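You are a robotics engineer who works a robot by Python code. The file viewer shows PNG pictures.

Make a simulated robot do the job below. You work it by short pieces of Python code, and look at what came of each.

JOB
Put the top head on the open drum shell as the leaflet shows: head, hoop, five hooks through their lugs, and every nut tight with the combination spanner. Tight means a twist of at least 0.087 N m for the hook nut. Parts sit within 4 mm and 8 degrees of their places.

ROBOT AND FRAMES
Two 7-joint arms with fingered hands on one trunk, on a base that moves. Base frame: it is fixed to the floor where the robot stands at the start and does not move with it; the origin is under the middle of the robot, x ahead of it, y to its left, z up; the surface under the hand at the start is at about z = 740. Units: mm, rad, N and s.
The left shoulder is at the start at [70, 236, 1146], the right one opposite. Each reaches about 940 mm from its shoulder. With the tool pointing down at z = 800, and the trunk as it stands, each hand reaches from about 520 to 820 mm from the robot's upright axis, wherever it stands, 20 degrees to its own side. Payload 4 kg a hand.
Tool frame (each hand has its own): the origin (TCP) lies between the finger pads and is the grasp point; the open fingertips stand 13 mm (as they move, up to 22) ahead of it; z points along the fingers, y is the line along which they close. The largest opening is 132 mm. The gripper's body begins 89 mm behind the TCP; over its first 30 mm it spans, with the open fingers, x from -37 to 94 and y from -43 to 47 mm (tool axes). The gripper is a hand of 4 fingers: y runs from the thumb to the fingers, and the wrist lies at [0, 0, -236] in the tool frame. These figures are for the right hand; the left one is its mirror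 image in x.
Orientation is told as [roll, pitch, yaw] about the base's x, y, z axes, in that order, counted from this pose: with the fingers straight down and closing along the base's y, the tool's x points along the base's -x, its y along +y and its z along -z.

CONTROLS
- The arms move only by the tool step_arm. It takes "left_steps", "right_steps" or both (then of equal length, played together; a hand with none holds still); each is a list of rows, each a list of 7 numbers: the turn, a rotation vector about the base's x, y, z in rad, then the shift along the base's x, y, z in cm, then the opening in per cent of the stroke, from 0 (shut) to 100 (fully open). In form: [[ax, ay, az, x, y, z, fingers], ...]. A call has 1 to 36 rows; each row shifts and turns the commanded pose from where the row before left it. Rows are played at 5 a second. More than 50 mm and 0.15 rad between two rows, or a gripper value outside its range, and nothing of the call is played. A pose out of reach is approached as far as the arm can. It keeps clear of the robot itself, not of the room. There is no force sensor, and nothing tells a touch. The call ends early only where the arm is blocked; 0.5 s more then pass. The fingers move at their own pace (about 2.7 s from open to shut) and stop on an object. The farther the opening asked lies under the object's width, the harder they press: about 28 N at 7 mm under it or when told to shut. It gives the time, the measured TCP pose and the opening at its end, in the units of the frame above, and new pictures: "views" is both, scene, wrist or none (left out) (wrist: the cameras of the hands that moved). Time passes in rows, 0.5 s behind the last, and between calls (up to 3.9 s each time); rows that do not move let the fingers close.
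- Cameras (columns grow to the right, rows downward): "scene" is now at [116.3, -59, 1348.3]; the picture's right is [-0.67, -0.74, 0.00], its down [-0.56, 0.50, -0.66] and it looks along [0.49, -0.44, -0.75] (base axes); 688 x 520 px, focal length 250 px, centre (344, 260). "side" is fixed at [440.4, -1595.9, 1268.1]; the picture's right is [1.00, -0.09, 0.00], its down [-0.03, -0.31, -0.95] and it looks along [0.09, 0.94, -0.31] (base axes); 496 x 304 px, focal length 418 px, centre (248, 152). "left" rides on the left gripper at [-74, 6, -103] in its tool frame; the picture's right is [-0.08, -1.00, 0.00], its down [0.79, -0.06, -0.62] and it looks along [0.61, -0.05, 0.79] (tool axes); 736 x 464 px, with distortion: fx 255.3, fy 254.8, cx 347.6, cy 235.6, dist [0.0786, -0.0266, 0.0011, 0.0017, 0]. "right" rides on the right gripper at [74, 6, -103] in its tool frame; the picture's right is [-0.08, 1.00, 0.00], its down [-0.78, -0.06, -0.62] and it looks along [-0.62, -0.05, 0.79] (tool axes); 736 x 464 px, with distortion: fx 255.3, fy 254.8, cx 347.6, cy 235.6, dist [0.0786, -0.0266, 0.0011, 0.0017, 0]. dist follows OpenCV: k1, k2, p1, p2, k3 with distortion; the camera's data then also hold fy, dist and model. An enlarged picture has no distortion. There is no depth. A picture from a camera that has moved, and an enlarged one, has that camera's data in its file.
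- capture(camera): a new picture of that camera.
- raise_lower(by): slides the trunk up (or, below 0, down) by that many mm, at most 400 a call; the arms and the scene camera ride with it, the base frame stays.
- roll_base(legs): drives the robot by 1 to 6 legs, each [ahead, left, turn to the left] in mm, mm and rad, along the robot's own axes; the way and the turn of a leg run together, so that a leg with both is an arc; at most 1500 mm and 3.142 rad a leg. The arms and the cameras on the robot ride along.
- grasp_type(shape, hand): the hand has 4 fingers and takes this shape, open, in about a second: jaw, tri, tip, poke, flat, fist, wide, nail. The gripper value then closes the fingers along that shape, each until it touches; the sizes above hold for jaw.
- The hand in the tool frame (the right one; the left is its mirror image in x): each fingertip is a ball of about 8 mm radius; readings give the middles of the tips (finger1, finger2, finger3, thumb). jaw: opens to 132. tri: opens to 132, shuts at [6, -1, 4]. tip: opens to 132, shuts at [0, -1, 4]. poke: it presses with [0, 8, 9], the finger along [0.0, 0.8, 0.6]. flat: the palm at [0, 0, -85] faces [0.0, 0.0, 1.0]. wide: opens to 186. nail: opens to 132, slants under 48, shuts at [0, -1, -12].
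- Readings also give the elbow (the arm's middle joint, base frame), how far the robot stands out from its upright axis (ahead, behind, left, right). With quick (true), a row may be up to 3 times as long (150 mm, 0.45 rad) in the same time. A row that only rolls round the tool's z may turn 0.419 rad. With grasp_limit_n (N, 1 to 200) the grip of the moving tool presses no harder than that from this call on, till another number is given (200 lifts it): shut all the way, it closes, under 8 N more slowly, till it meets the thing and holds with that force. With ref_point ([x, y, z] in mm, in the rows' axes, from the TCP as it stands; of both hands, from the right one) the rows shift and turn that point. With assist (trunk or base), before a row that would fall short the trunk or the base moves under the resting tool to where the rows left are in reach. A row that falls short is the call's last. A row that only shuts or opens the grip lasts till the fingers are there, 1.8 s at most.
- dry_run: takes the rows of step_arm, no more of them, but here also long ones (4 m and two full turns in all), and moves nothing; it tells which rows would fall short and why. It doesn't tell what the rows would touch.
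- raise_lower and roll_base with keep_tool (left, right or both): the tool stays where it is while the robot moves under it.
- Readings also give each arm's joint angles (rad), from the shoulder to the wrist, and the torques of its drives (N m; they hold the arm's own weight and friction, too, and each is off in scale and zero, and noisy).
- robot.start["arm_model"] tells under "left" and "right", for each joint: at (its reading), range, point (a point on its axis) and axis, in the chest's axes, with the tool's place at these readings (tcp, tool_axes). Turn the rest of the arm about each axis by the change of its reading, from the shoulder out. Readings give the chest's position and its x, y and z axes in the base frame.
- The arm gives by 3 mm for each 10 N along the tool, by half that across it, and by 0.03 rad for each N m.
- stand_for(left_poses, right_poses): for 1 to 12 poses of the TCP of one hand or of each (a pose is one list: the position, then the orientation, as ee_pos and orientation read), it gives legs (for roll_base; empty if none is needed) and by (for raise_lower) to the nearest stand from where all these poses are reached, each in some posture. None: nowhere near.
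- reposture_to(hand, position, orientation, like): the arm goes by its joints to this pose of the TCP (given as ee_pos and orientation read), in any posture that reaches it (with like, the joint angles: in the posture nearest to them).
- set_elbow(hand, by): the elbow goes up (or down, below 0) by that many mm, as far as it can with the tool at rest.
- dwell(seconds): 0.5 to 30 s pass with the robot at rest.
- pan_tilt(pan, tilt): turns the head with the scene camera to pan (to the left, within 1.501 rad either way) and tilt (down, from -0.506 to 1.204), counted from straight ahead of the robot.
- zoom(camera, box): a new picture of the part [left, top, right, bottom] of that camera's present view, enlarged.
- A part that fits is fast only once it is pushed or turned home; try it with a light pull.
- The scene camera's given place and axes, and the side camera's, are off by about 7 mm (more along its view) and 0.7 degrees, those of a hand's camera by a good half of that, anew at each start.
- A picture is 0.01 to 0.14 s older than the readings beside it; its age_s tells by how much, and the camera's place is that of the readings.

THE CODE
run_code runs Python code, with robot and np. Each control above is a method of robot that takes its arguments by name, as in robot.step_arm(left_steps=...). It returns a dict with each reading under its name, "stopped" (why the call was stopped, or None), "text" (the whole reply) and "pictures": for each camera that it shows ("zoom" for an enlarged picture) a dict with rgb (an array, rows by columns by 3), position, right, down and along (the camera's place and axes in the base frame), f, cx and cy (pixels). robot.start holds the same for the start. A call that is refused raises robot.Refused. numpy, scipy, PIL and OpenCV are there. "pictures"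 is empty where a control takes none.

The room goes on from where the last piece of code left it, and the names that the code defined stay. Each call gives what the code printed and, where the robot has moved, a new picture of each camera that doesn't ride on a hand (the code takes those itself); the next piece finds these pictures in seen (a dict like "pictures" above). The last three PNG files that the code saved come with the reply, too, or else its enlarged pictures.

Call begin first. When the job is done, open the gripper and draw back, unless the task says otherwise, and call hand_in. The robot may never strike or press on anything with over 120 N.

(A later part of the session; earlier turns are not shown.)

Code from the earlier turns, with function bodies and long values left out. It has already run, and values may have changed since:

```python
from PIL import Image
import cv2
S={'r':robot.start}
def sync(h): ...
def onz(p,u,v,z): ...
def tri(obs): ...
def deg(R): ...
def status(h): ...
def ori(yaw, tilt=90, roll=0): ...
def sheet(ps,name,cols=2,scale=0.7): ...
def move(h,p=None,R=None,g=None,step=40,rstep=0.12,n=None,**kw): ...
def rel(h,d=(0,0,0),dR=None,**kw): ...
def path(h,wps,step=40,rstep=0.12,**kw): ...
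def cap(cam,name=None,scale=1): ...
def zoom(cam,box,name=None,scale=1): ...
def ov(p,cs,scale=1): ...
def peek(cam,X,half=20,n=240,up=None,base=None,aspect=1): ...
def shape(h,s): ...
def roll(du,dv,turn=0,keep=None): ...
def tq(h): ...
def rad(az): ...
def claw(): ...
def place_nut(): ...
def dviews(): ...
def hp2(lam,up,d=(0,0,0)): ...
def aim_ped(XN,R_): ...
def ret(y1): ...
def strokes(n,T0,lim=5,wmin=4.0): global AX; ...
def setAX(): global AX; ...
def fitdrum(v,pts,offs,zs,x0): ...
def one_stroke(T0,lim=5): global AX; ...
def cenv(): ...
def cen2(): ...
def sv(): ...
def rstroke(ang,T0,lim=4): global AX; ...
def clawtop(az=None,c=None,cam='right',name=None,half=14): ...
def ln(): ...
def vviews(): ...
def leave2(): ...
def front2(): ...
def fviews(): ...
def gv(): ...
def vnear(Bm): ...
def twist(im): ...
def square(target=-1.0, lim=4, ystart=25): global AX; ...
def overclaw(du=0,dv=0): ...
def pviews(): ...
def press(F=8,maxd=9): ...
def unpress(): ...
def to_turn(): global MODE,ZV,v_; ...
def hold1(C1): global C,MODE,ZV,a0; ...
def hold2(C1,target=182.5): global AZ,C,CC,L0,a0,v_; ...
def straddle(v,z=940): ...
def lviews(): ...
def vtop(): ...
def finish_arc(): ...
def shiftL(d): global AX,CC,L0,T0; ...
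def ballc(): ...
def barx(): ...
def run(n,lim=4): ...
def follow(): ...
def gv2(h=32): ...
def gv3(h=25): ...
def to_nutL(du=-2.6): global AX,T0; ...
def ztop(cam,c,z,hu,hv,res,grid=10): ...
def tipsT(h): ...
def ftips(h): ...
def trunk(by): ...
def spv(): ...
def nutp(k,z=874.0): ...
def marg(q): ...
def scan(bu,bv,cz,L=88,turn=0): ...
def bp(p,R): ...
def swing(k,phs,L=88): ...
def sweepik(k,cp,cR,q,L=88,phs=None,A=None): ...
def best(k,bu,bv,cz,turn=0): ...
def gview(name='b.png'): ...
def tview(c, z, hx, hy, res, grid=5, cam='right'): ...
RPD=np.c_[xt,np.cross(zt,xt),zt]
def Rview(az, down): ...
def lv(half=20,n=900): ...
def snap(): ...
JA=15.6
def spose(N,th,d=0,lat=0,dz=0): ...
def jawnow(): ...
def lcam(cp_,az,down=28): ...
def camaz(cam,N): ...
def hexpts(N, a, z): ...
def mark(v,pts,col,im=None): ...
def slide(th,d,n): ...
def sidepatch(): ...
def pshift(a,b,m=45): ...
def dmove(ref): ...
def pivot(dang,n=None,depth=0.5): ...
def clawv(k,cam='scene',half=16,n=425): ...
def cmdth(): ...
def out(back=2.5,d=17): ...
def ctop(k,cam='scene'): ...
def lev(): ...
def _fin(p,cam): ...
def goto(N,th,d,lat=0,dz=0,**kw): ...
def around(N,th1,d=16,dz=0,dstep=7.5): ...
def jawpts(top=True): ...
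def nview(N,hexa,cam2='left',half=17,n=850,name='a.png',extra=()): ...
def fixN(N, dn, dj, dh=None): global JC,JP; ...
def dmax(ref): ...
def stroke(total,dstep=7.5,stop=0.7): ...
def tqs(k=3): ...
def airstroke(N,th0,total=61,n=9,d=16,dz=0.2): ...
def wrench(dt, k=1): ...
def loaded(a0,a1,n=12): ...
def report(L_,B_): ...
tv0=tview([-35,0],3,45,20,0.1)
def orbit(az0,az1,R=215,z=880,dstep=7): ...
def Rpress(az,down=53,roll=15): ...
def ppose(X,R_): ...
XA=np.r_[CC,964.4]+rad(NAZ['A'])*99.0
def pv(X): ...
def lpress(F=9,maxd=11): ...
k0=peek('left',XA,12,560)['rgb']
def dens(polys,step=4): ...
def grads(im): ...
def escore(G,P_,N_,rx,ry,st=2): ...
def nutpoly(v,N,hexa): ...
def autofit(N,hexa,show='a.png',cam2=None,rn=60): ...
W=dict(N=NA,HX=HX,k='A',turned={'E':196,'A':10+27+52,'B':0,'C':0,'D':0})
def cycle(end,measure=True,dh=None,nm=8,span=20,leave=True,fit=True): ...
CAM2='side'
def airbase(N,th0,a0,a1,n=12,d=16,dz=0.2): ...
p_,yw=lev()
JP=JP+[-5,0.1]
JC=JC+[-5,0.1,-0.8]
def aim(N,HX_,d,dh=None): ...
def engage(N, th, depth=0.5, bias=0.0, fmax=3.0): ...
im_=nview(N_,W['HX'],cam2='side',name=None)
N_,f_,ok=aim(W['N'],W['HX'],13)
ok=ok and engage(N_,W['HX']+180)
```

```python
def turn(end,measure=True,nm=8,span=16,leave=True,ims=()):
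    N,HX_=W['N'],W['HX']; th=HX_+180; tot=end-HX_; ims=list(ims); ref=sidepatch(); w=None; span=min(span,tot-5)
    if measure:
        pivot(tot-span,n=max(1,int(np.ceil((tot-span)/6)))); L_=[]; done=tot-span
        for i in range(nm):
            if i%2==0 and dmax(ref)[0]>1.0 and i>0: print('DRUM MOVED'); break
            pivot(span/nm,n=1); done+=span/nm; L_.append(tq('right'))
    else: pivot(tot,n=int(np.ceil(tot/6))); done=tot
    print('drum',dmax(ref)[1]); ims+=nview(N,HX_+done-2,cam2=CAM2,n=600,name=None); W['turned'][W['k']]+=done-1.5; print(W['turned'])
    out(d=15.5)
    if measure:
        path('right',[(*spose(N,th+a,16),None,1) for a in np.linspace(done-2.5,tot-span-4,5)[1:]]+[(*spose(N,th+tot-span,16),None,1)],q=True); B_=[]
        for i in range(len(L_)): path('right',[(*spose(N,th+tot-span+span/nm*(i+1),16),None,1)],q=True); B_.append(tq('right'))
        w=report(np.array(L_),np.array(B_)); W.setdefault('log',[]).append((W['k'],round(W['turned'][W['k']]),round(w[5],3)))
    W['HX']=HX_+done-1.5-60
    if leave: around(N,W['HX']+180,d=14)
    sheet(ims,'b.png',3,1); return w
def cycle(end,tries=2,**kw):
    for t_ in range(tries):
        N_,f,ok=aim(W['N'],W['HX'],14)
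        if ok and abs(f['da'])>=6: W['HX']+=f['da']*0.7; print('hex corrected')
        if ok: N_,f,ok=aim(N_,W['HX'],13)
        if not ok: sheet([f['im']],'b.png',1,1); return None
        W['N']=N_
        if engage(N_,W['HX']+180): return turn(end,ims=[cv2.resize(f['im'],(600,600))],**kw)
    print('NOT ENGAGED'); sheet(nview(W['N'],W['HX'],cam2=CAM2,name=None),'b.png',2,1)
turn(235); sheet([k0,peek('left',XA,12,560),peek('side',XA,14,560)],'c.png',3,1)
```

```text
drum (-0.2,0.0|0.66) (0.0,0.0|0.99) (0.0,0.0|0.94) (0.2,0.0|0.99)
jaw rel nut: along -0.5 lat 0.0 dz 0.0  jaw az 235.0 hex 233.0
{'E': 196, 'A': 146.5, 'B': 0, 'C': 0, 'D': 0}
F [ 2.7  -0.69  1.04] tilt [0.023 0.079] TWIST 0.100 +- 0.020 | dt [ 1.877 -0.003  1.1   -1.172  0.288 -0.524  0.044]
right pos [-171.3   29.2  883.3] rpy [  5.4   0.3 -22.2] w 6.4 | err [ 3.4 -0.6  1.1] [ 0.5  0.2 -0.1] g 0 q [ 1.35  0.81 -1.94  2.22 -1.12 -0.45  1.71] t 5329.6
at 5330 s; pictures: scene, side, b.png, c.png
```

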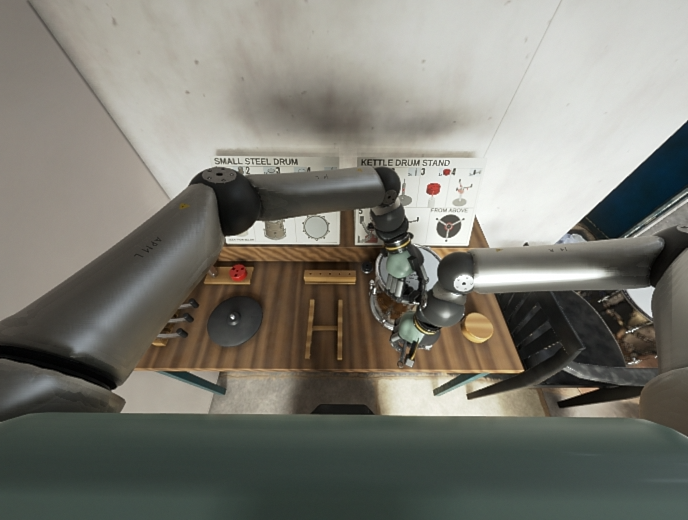

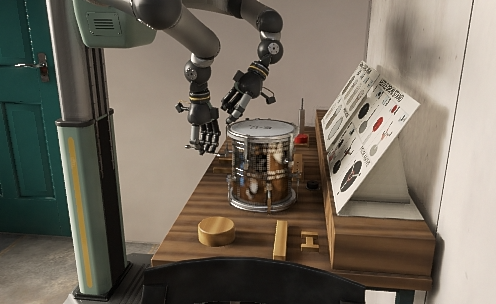

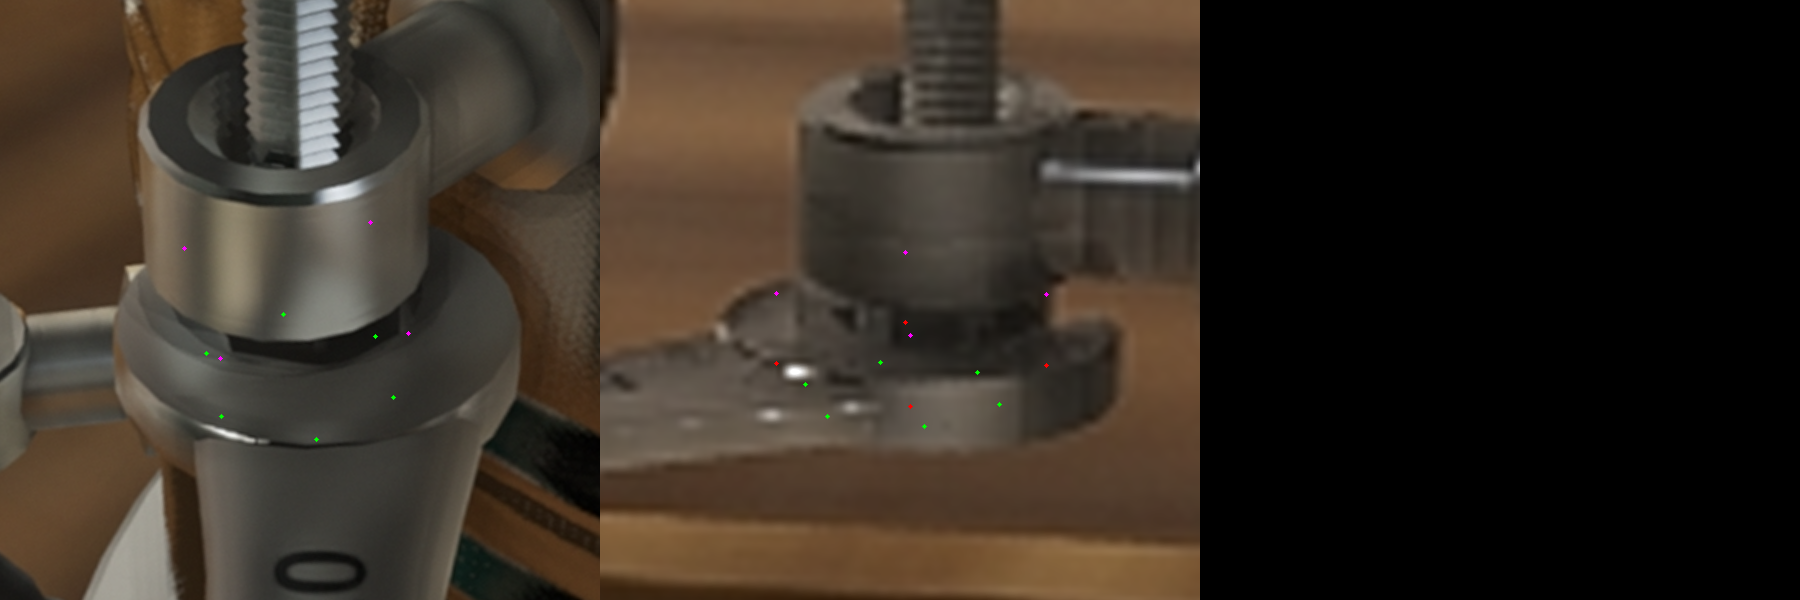

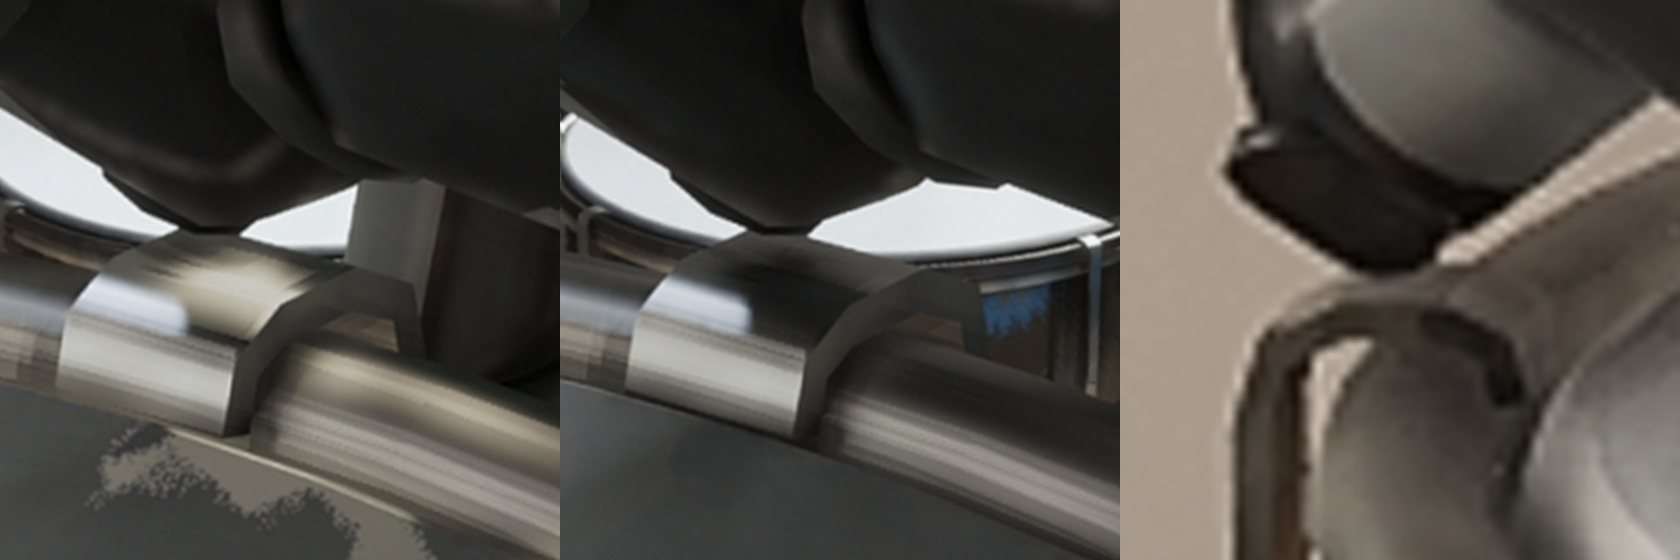

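```python
cycle(235); sheet([k0,peek('left',XA,12,560),peek('side',XA,14,560)],'c.png',3,1)
```

```text
fit jaw (20, 40) 1.26/0.38 nut (8, -4) 1.38/0.34 da 0
dN [ 0.2 -0.4  0. ] dJ [-0.  -0.8 -1.9] JC [64.   1.9 -9.8] -> jaw rel nut [-14.4  -0.4  -1.9]
fit jaw (-2, -2) 1.26/0.34 nut (-6, -18) 1.19/0.29 da 0
dN [ 1.2 -0.1  0. ] dJ [0.  0.1 0.1] JC [64.   2.  -9.7] -> jaw rel nut [-14.2   0.1   0.1]
halfway: push -0.2 side 0.5 drum 0.0
in: push 1.5 side 0.0 drum 0.0
drum (0.0,0.0|0.61) (0.2,0.0|0.98) (0.2,0.0|0.95) (0.2,0.0|0.99)
jaw rel nut: along -0.5 lat 0.0 dz 0.0  jaw az 235.0 hex 233.0
{'E': 196, 'A': 206.5, 'B': 0, 'C': 0, 'D': 0}
F [ 2.12 -1.57  0.73] tilt [0.029 0.058] TWIST 0.156 +- 0.020 | dt [ 1.31   0.543  0.653 -1.181 -0.06  -0.536  0.004]
right pos [-170.4   30.   884. ] rpy [  5.4   0.2 -22.1] w 0.2 | err [ 2.7  0.1 -0. ] [ 0.5 -0.  -0. ] g 0 q [ 1.36  0.8  -1.95  2.21 -1.12 -0.45  1.71] t 5361.1
at 5365 s; pictures: scene, side, b.png, c.png
```

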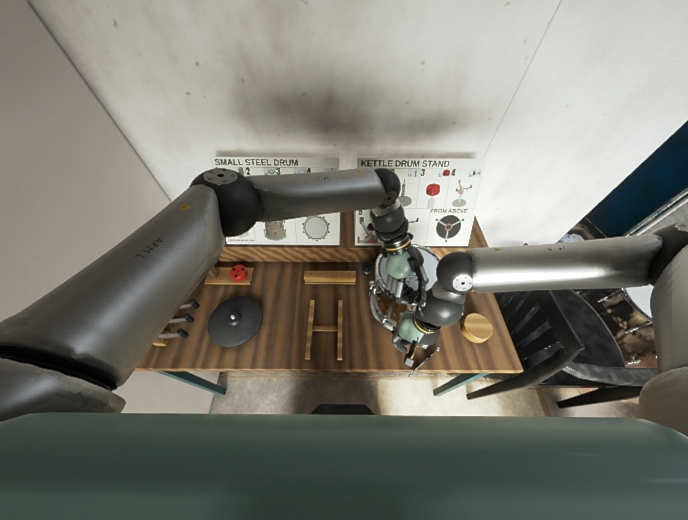

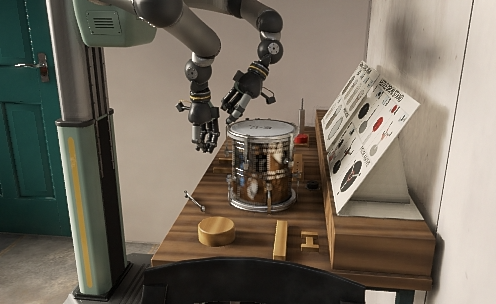

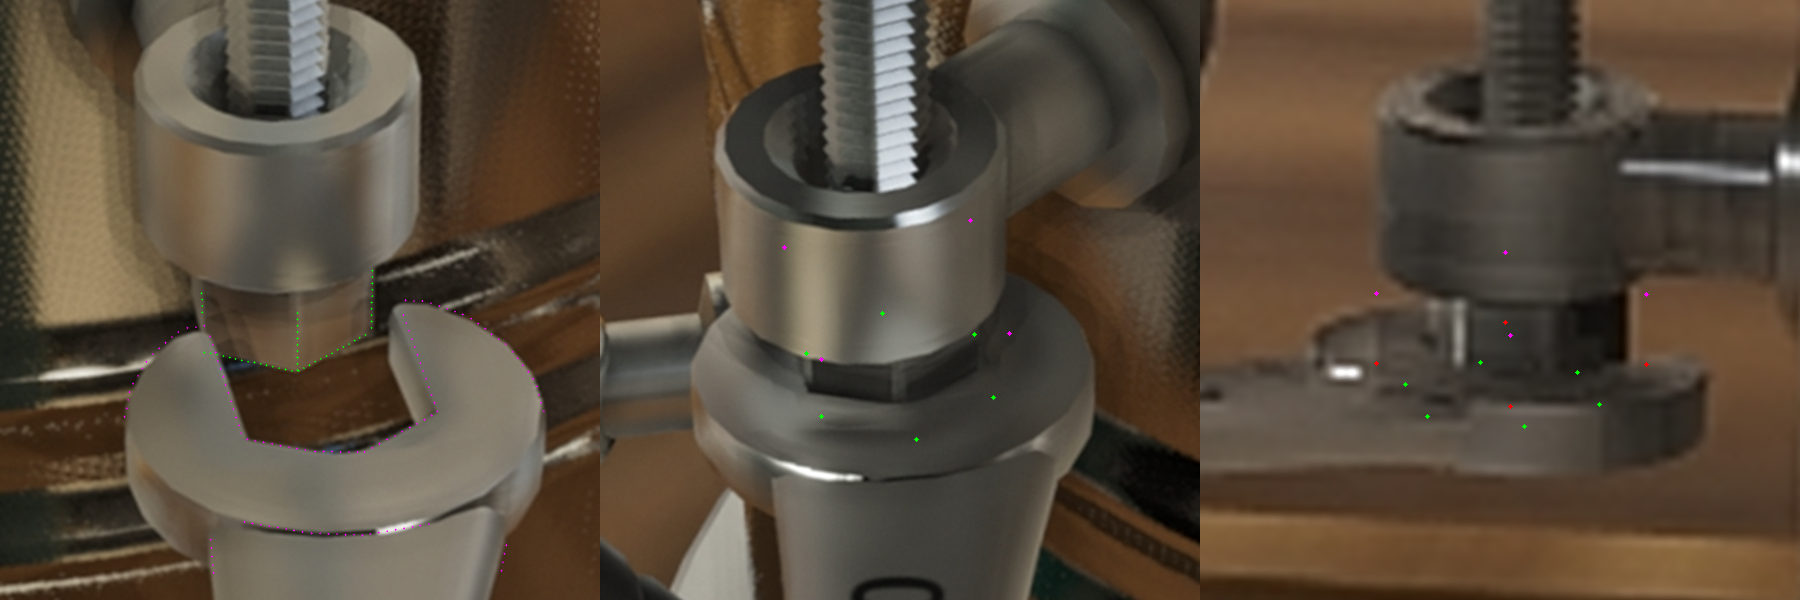

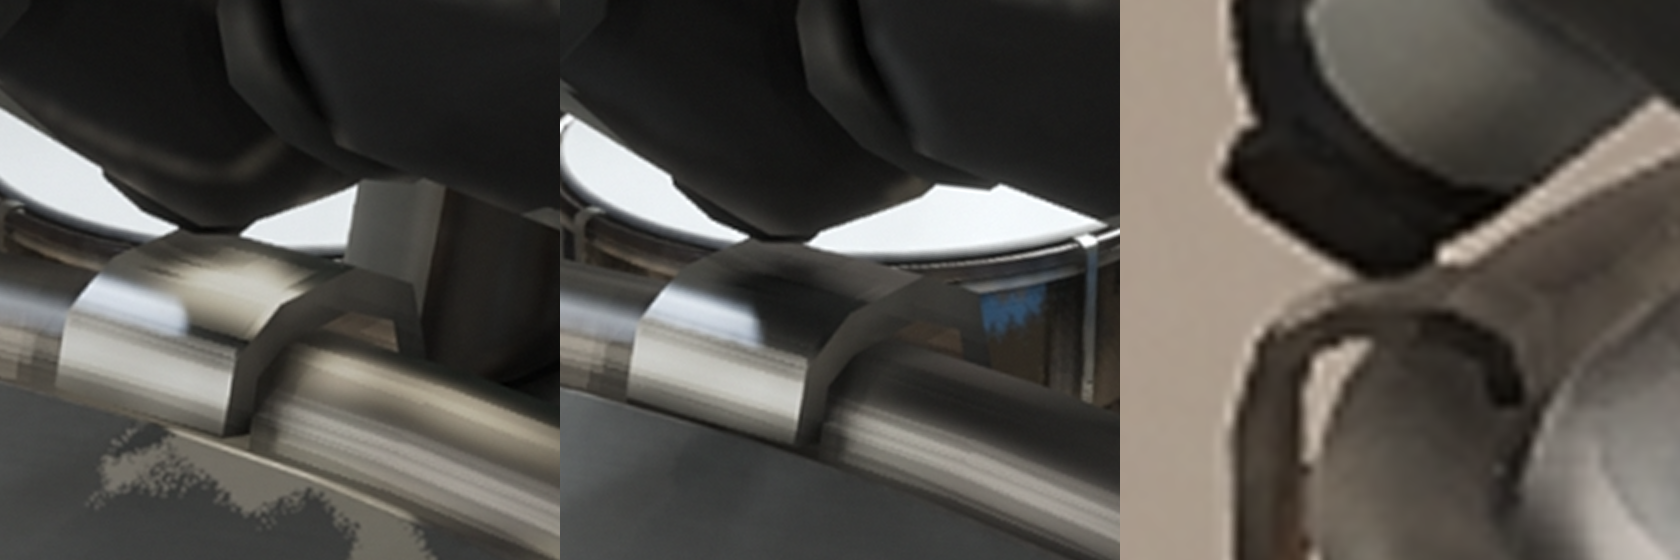

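```python
import inspect
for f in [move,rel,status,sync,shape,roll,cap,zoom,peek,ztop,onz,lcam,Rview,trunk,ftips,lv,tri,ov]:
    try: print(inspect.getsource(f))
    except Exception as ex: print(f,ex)
status()
```

```text
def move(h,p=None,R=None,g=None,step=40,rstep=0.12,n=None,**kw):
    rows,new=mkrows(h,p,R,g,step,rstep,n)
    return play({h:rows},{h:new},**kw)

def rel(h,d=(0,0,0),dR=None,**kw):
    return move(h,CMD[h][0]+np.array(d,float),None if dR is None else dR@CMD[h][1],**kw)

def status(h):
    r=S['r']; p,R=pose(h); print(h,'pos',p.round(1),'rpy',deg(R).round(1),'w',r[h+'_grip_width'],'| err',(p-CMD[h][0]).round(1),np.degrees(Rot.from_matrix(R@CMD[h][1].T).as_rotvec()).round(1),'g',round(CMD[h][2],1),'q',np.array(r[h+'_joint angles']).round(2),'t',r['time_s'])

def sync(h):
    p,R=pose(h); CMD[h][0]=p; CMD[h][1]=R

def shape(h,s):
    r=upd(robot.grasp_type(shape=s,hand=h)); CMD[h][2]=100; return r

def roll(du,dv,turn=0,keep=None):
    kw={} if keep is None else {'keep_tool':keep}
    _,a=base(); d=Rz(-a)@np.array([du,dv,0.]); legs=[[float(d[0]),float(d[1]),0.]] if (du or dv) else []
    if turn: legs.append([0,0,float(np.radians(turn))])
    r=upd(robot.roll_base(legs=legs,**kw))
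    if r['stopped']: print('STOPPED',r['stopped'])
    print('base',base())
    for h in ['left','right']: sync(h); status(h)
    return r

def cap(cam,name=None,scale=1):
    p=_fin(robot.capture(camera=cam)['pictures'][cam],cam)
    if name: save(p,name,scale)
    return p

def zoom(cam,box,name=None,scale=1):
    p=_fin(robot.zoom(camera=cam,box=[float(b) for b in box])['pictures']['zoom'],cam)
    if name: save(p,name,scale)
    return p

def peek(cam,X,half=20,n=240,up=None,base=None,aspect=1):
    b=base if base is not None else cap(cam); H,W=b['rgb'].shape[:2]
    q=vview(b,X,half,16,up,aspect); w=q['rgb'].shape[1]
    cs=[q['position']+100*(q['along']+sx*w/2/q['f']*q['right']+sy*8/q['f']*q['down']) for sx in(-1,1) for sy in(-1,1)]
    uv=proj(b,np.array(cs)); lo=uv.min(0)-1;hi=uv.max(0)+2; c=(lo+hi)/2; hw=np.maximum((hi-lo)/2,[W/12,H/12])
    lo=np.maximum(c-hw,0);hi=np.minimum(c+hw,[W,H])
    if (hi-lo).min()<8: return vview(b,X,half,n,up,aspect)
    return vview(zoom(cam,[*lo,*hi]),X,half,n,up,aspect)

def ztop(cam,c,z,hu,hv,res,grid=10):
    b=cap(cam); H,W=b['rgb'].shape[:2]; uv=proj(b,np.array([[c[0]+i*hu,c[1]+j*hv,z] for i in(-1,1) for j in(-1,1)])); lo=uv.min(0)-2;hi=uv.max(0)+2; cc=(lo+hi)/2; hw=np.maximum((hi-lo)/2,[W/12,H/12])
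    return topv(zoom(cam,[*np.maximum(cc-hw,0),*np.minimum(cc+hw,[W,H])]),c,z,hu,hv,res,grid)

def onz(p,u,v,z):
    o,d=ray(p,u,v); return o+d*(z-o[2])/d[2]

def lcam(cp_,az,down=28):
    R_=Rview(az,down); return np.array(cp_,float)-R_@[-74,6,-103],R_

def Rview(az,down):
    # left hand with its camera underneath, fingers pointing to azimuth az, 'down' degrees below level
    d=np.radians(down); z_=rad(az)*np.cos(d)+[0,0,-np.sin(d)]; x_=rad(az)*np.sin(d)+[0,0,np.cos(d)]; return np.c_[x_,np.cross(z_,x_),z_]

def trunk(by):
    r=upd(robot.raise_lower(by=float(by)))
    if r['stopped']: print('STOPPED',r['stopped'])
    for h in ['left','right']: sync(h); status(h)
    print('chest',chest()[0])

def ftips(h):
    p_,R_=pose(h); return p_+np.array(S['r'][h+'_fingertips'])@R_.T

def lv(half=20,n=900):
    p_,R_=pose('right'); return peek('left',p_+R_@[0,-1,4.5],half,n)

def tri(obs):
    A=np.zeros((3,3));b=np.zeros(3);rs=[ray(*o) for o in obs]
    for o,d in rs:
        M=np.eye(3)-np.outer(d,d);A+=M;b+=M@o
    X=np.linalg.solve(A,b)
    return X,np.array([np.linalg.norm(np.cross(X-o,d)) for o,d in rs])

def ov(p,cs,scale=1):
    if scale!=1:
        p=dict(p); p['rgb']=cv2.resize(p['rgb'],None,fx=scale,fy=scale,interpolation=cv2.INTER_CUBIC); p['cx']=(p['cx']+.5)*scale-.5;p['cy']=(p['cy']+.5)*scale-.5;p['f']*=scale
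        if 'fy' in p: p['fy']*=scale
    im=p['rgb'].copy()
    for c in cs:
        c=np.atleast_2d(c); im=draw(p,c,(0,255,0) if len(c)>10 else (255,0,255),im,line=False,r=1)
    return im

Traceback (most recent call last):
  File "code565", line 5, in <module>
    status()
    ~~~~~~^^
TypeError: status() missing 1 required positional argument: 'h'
at 5365 s; pictures: none, as the robot has not moved
```

```python
status('left');status('right')
USECMD=False
rel('left',(0,0,15),step=5); rel('left',(0,0,40),step=20)
status('left')
p=cap('side'); z1=zoom('side',[140,160,260,235],'a.png')
pr=cap('right','b.png')
ps=cap('scene','c.png')
```

```text
left pos [-90.2   6.5 980.5] rpy [-11.4  35.9  23.1] w 0.0 | err [-1.  -1.9  5.5] [-0.4  0.2 -0.1] g 100 q [ 1.43 -0.09 -1.76  1.13 -1.08  0.54 -1.38] t 5361.1
right pos [-170.4   30.   884. ] rpy [  5.4   0.2 -22.1] w 0.2 | err [ 2.7  0.1 -0. ] [ 0.5 -0.  -0. ] g 0 q [ 1.36  0.8  -1.95  2.21 -1.12 -0.45  1.71] t 5361.1
left pos [-91.9   6.4 990.1] rpy [-10.9  35.8  23.5] w 0.0 | err [-2.8 -1.9  0.1] [-0.   0.2 -0. ] g 100 q [ 1.44 -0.08 -1.74  1.16 -1.09  0.54 -1.36] t 5368.3
left pos [ -90.7    7.7 1028.4] rpy [-10.9  35.8  23.5] w 0.0 | err [-1.5 -0.6 -1.6] [-0.   0.2 -0. ] g 100 q [ 1.5  -0.05 -1.68  1.22 -1.15  0.55 -1.31] t 5370.1
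left pos [ -90.7    7.7 1028.4] rpy [-10.9  35.8  23.5] w 0.0 | err [-1.5 -0.6 -1.6] [-0.   0.2 -0. ] g 100 q [ 1.5  -0.05 -1.68  1.22 -1.15  0.55 -1.31] t 5370.1
at 5373 s; pictures: scene, side, a.png, b.png, c.png
```

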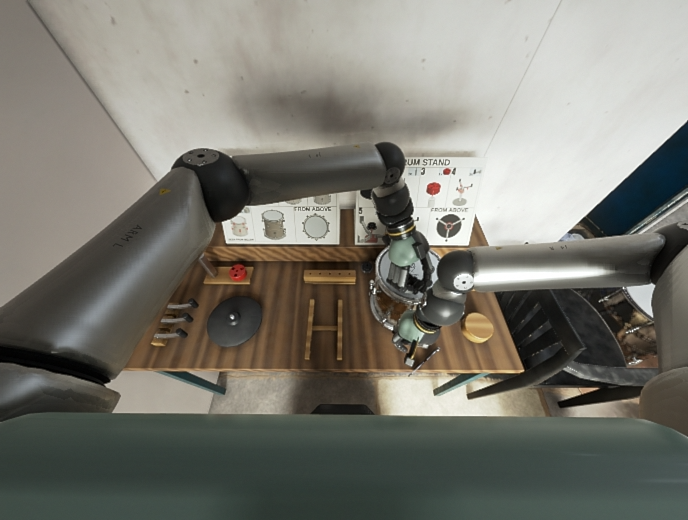

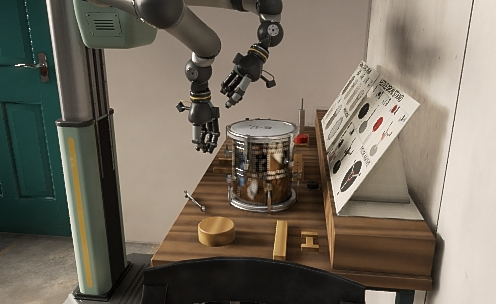

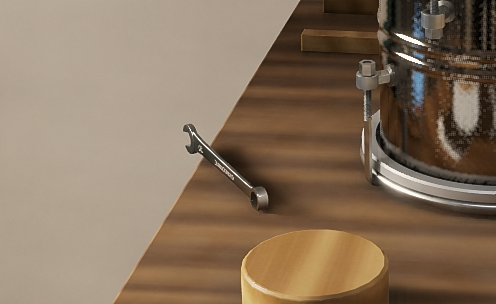

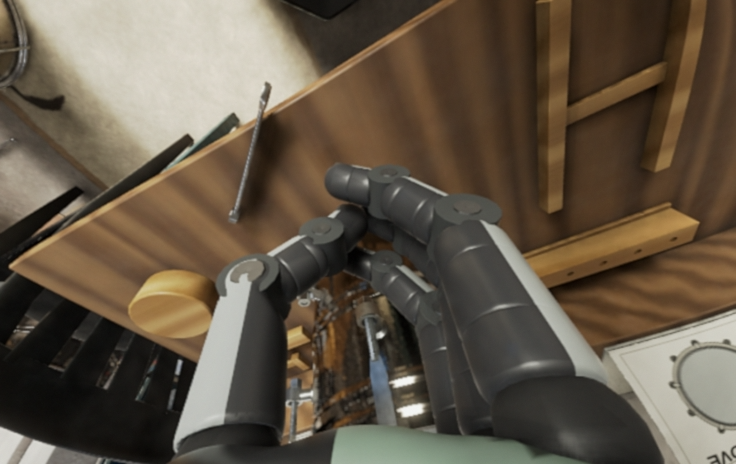

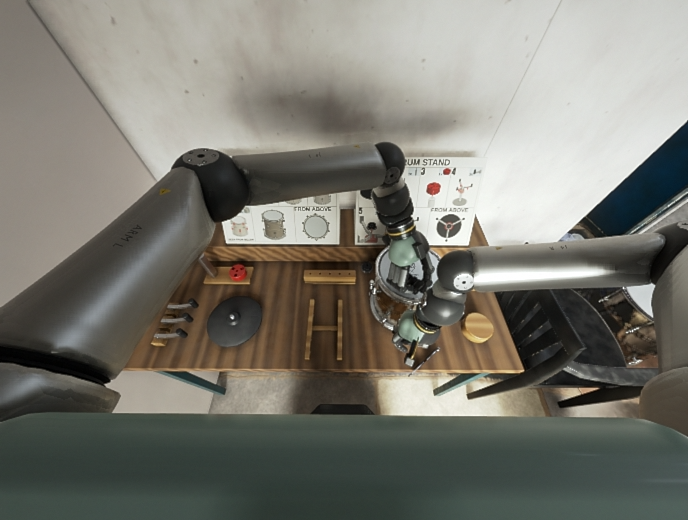

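```python
zs=zoom('side',[155,175,238,226],'a.png',2)
zr=zoom('right',[150,70,390,235],'b.png',1.5)
zc=zoom('scene',[370,315,485,402],'c.png',1.5)
print(zs['rgb'].shape,zr['rgb'].shape,zc['rgb'].shape)
```

```text
(304, 496, 3) (461, 736, 3) (520, 688, 3)
at 5378 s; pictures: a.png, b.png, c.png
```

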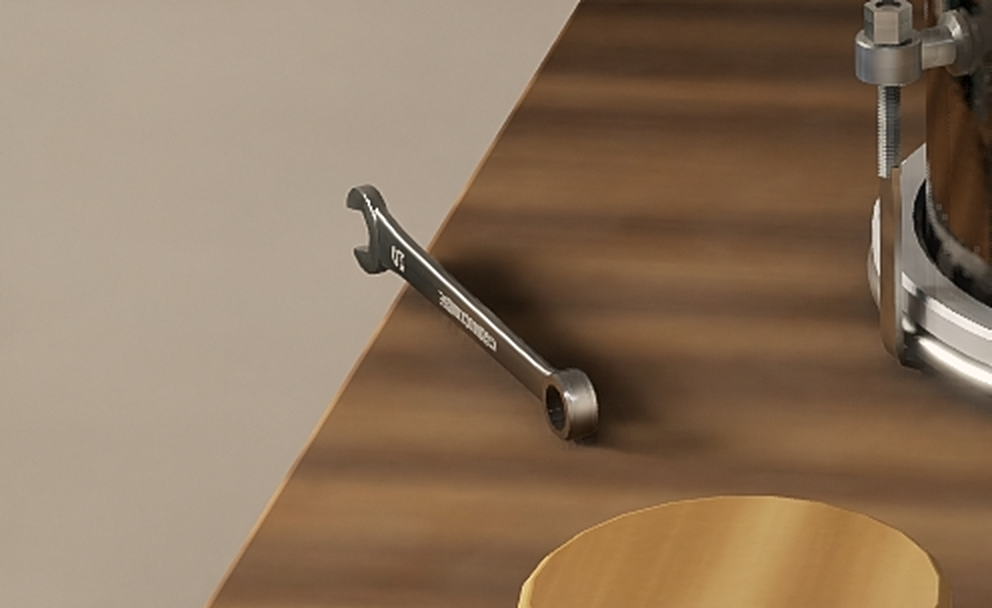

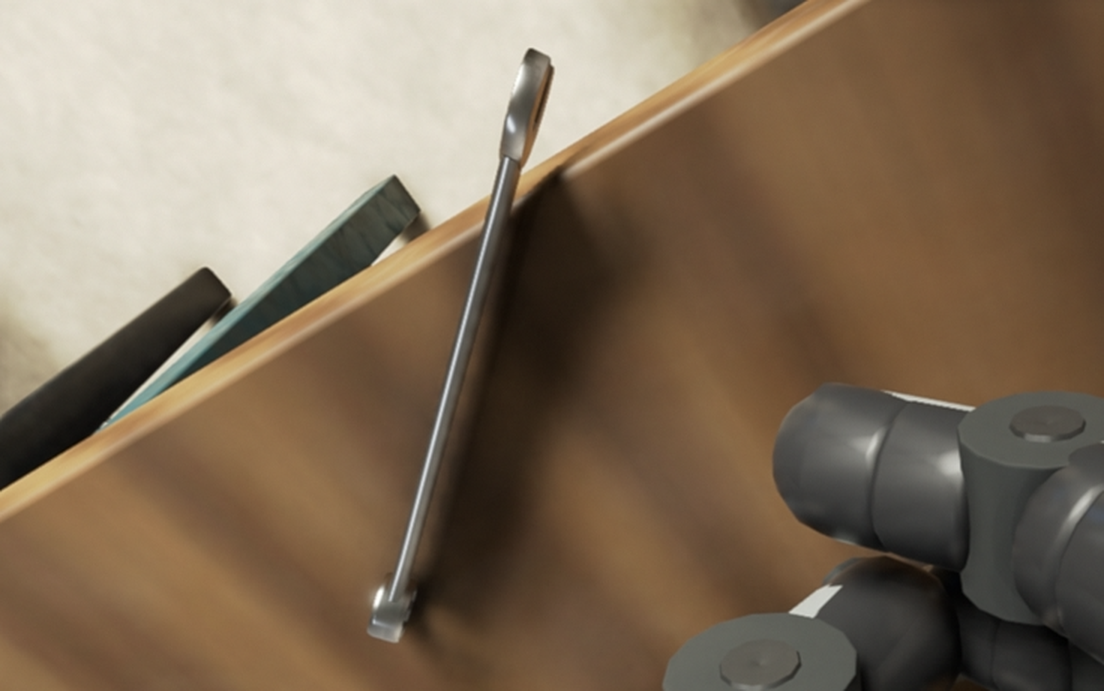

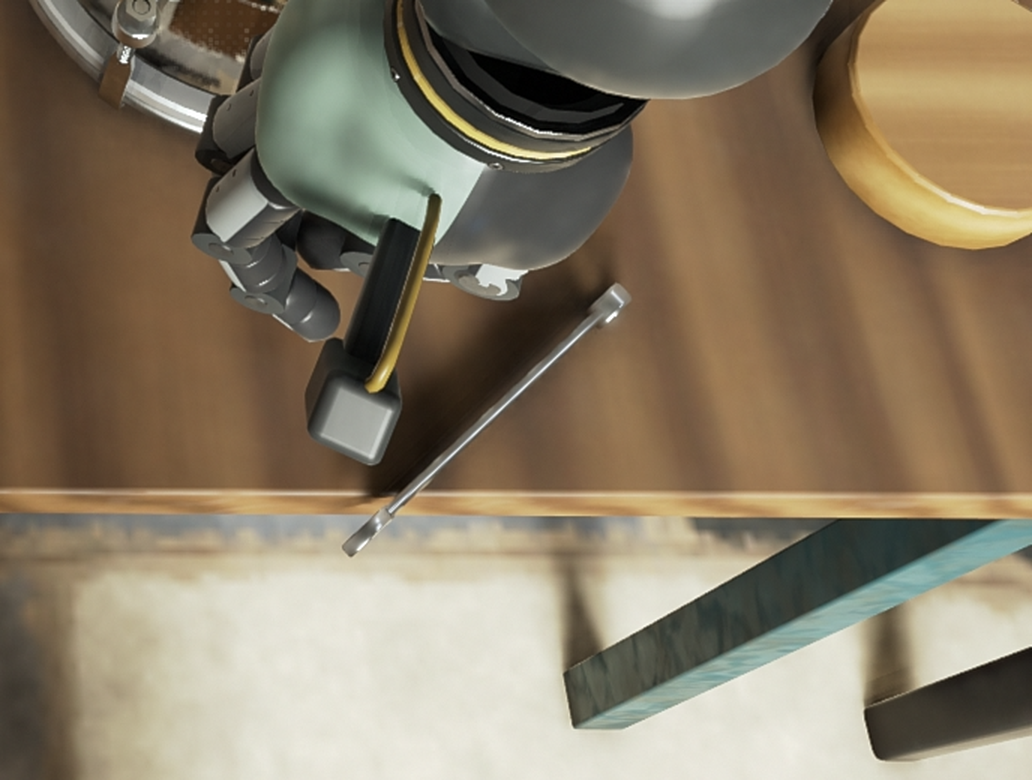

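```python
ring_,r1=tri([(zs,571/2,403/2),(zr,392/1.5,608/1.5),(zc,610/1.5,305/1.5)]); print(ring_.round(1),r1.round(1))
tip_,r2=tri([(zs,352/2,197/2),(zr,535/1.5,52/1.5),(zc,349/1.5,549/1.5)]); print(tip_.round(1),r2.round(1))
for nm,pp,pts in [('side',zs,[(571/2,403/2),(375/2,232/2)]),('right',zr,[(392/1.5,608/1.5),(520/1.5,125/1.5)]),('scene',zc,[(610/1.5,305/1.5),(372/1.5,527/1.5)])]:
    print(nm,pp['position'].round(0),[onz(pp,*q_,747).round(1) for q_ in pts])
print(deg(RPD),RPD.round(2))
```

```text
[-149.3 -102.3  746.5] [0.8 0.9 0.1]
[-231.1    1.6  749.8] [0.7 1.2 0.6]
side [  111. -1146.  1266.] [array([-148.4, -102.7,  747. ]), array([-220.5,  -12.9,  747. ])]
right [-241.   49.  985.] [array([-150.4, -102. ,  747. ]), array([-223.5,   -9. ,  747. ])]
scene [-388.  194. 1552.] [array([-149.4, -102.2,  747. ]), array([-223.1,   -7.7,  747. ])]
[-38.   0.  90.] [[ 0.   -0.79  0.62]
 [-1.   -0.    0.  ]
 [ 0.   -0.62 -0.79]]
at 5378 s; pictures: none, as the robot has not moved
```

```python
rel('left',(-40,200,30),step=35)
MID=np.array([-186.,-56.,0])
move('right',[-215,-20,890],ori(-22),0,step=20)
move('right',[-215,-56,880],ori(50),0)
move('right',[-215,-70,860],ori(128),0)
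move('right',MID+[0,0,810],ori(128),30,step=20)
print(ftips('right').round(1), S['r']['right_grip_width'])
cap('right','a.png'); zoom('side',[140,140,260,235],'b.png',1.5)
```

```text
left pos [-130.4  209.2 1059.2] rpy [-11.1  35.8  23.3] w 0.0 | err [-1.3  0.9 -0.8] [-0.1  0.2 -0.1] g 100 q [ 1.51  0.55 -1.58  1.85 -1.23  0.51 -1.31] t 5381.9
right pos [-213.5  -21.7  890.5] rpy [  0.3   0.2 -22. ] w 0.2 | err [ 1.5 -1.7  0.5] [ 0.4  0.  -0. ] g 0 q [ 1.37  0.9  -1.99  2.34 -1.22 -0.48  1.76] t 5384.0
right pos [-213.   -57.2  879.7] rpy [ 0.2 -0.1 50.4] w 0.2 | err [ 2.  -1.2 -0.3] [0.2 0.1 0.4] g 0 q [ 1.41  1.02 -2.06  2.32 -1.14 -0.48  0.34] t 5387.3
right pos [-215.2  -70.9  860.2] rpy [  0.6   0.  128.1] w 0.2 | err [-0.2 -0.9  0.2] [-0.4  0.5  0.1] g 0 q [ 1.45  1.02 -2.17  2.28 -1.04 -0.48 -1.09] t 5390.9
right pos [-185.1  -56.9  808.4] rpy [  0.7  -0.1 128.1] w 38.0 | err [ 0.9 -0.9 -1.6] [-0.3  0.6  0.1] g 30 q [ 1.34  0.9  -2.16  2.08 -0.94 -0.47 -1.16] t 5392.9
[[-191.9  -91.2  803.7]
 [-207.3  -74.4  803.4]
 [-221.   -55.2  802.6]
 [-162.   -39.9  804. ]] 38.0
at 5393 s; pictures: scene, side, a.png, b.png
```

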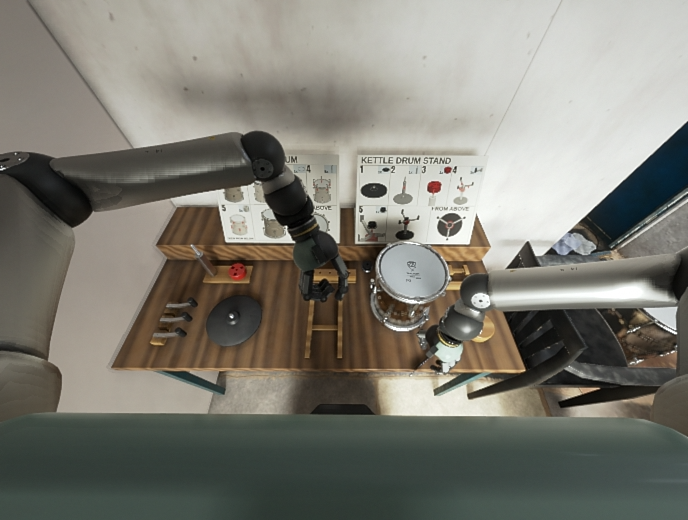

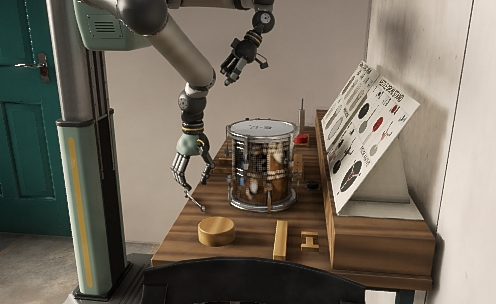

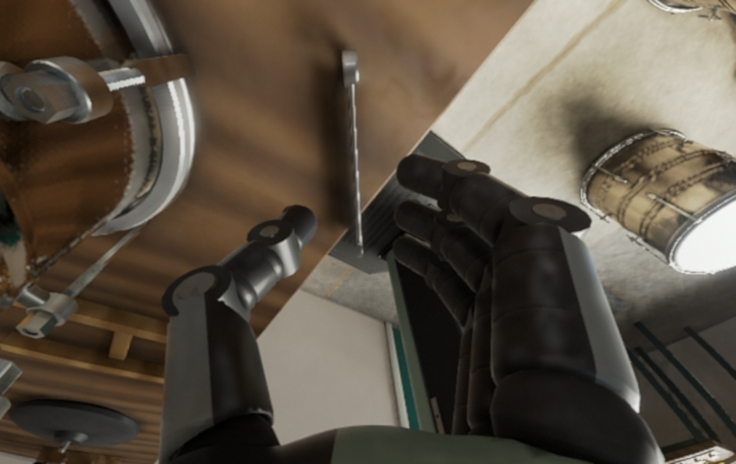

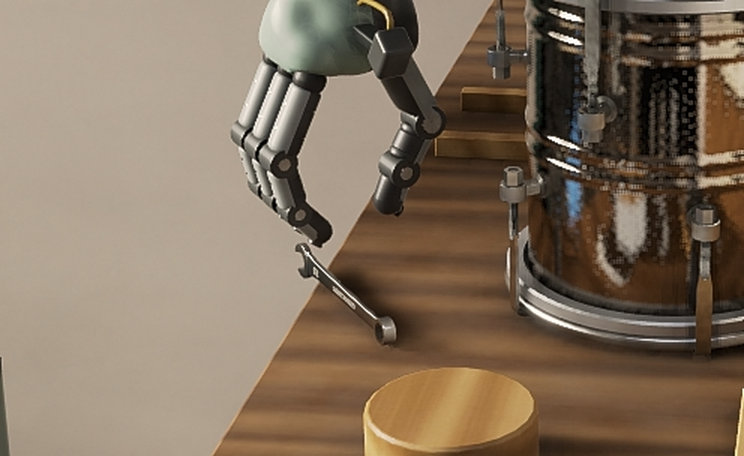

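```python
move('right',MID+[0,0,770],None,30,step=15)
move('right',MID+[0,0,757],None,30,step=4)
print(ftips('right').round(1))
cap('right','a.png'); zoom('side',[155,165,238,216],'b.png',1.5)
```

```text
right pos [-183.9  -57.1  769.7] rpy [  0.6  -0.1 128.1] w 38.6 | err [ 2.1 -1.1 -0.3] [-0.3  0.5  0.1] g 30 q [ 1.25  0.85 -2.17  1.96 -0.83 -0.49 -1.25] t 5393.8
right pos [-183.1  -55.8  756.9] rpy [  0.6  -0.1 128.1] w 38.6 | err [ 2.9  0.2 -0.1] [-0.3  0.5  0.1] g 30 q [ 1.22  0.83 -2.18  1.92 -0.8  -0.49 -1.27] t 5395.1
[[-189.9  -90.   752.1]
 [-205.3  -73.3  751.9]
 [-219.3  -54.7  751.1]
 [-160.   -38.7  752.5]]
at 5395 s; pictures: scene, side, a.png, b.png
```

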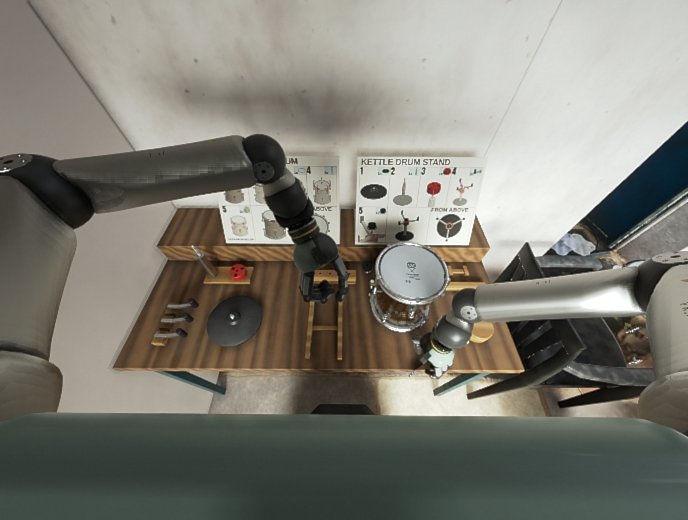

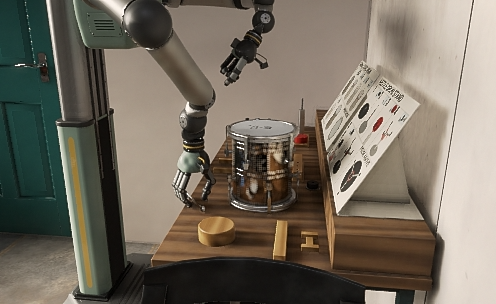

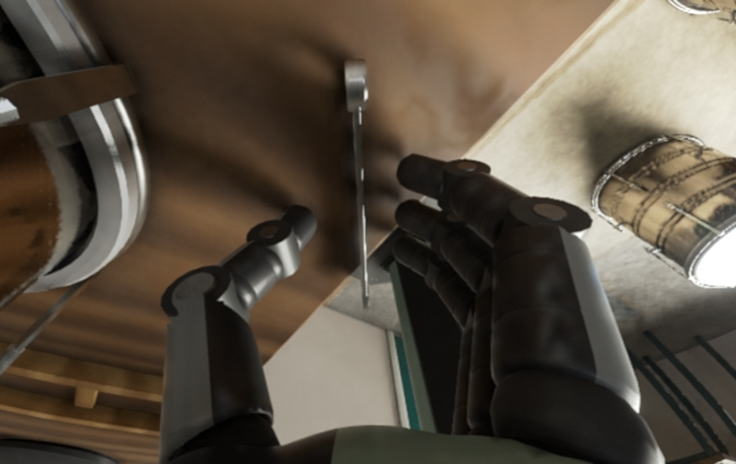

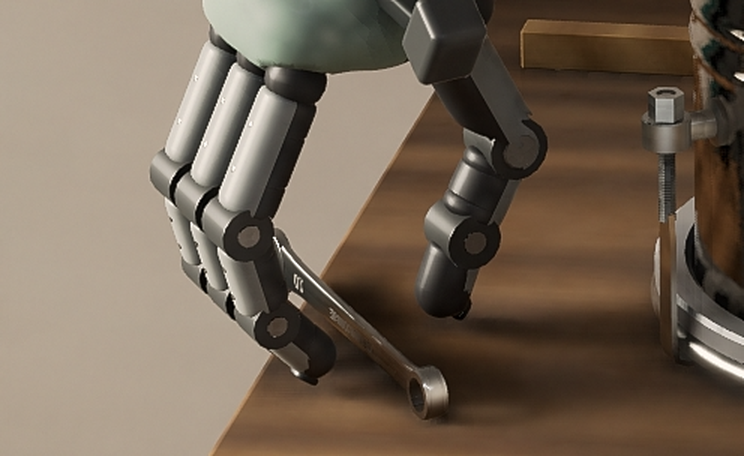

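```python
rel('right',(0,0,-2),n=1)
rel('right',rad(38)*12,step=3)
a=cap('right'); 
rel('right',rad(38)*8,step=2)
b=cap('right'); sheet([a['rgb'],b['rgb']],'a.png',2,1); zoom('side',[155,165,238,216],'b.png',1.5)
```

```text
right pos [-183.1  -56.1  754.9] rpy [  0.6  -0.1 128.1] w 38.6 | err [ 2.9 -0.1 -0.1] [-0.3  0.5  0.1] g 30 q [ 1.22  0.83 -2.18  1.92 -0.8  -0.49 -1.27] t 5395.5
right pos [-174.6  -48.2  754.7] rpy [  0.5  -0.1 128.2] w 38.6 | err [ 2.   0.4 -0.3] [-0.2  0.4  0.2] g 30 q [ 1.22  0.8  -2.16  1.9  -0.81 -0.48 -1.25] t 5397.1
right pos [-169.6  -43.5  753.8] rpy [  0.6  -0.1 128.2] w 39.6 | err [ 0.7  0.2 -1.2] [-0.3  0.5  0.2] g 30 q [ 1.22  0.79 -2.15  1.88 -0.83 -0.46 -1.25] t 5398.5
at 5399 s; pictures: scene, side, a.png, b.png
```

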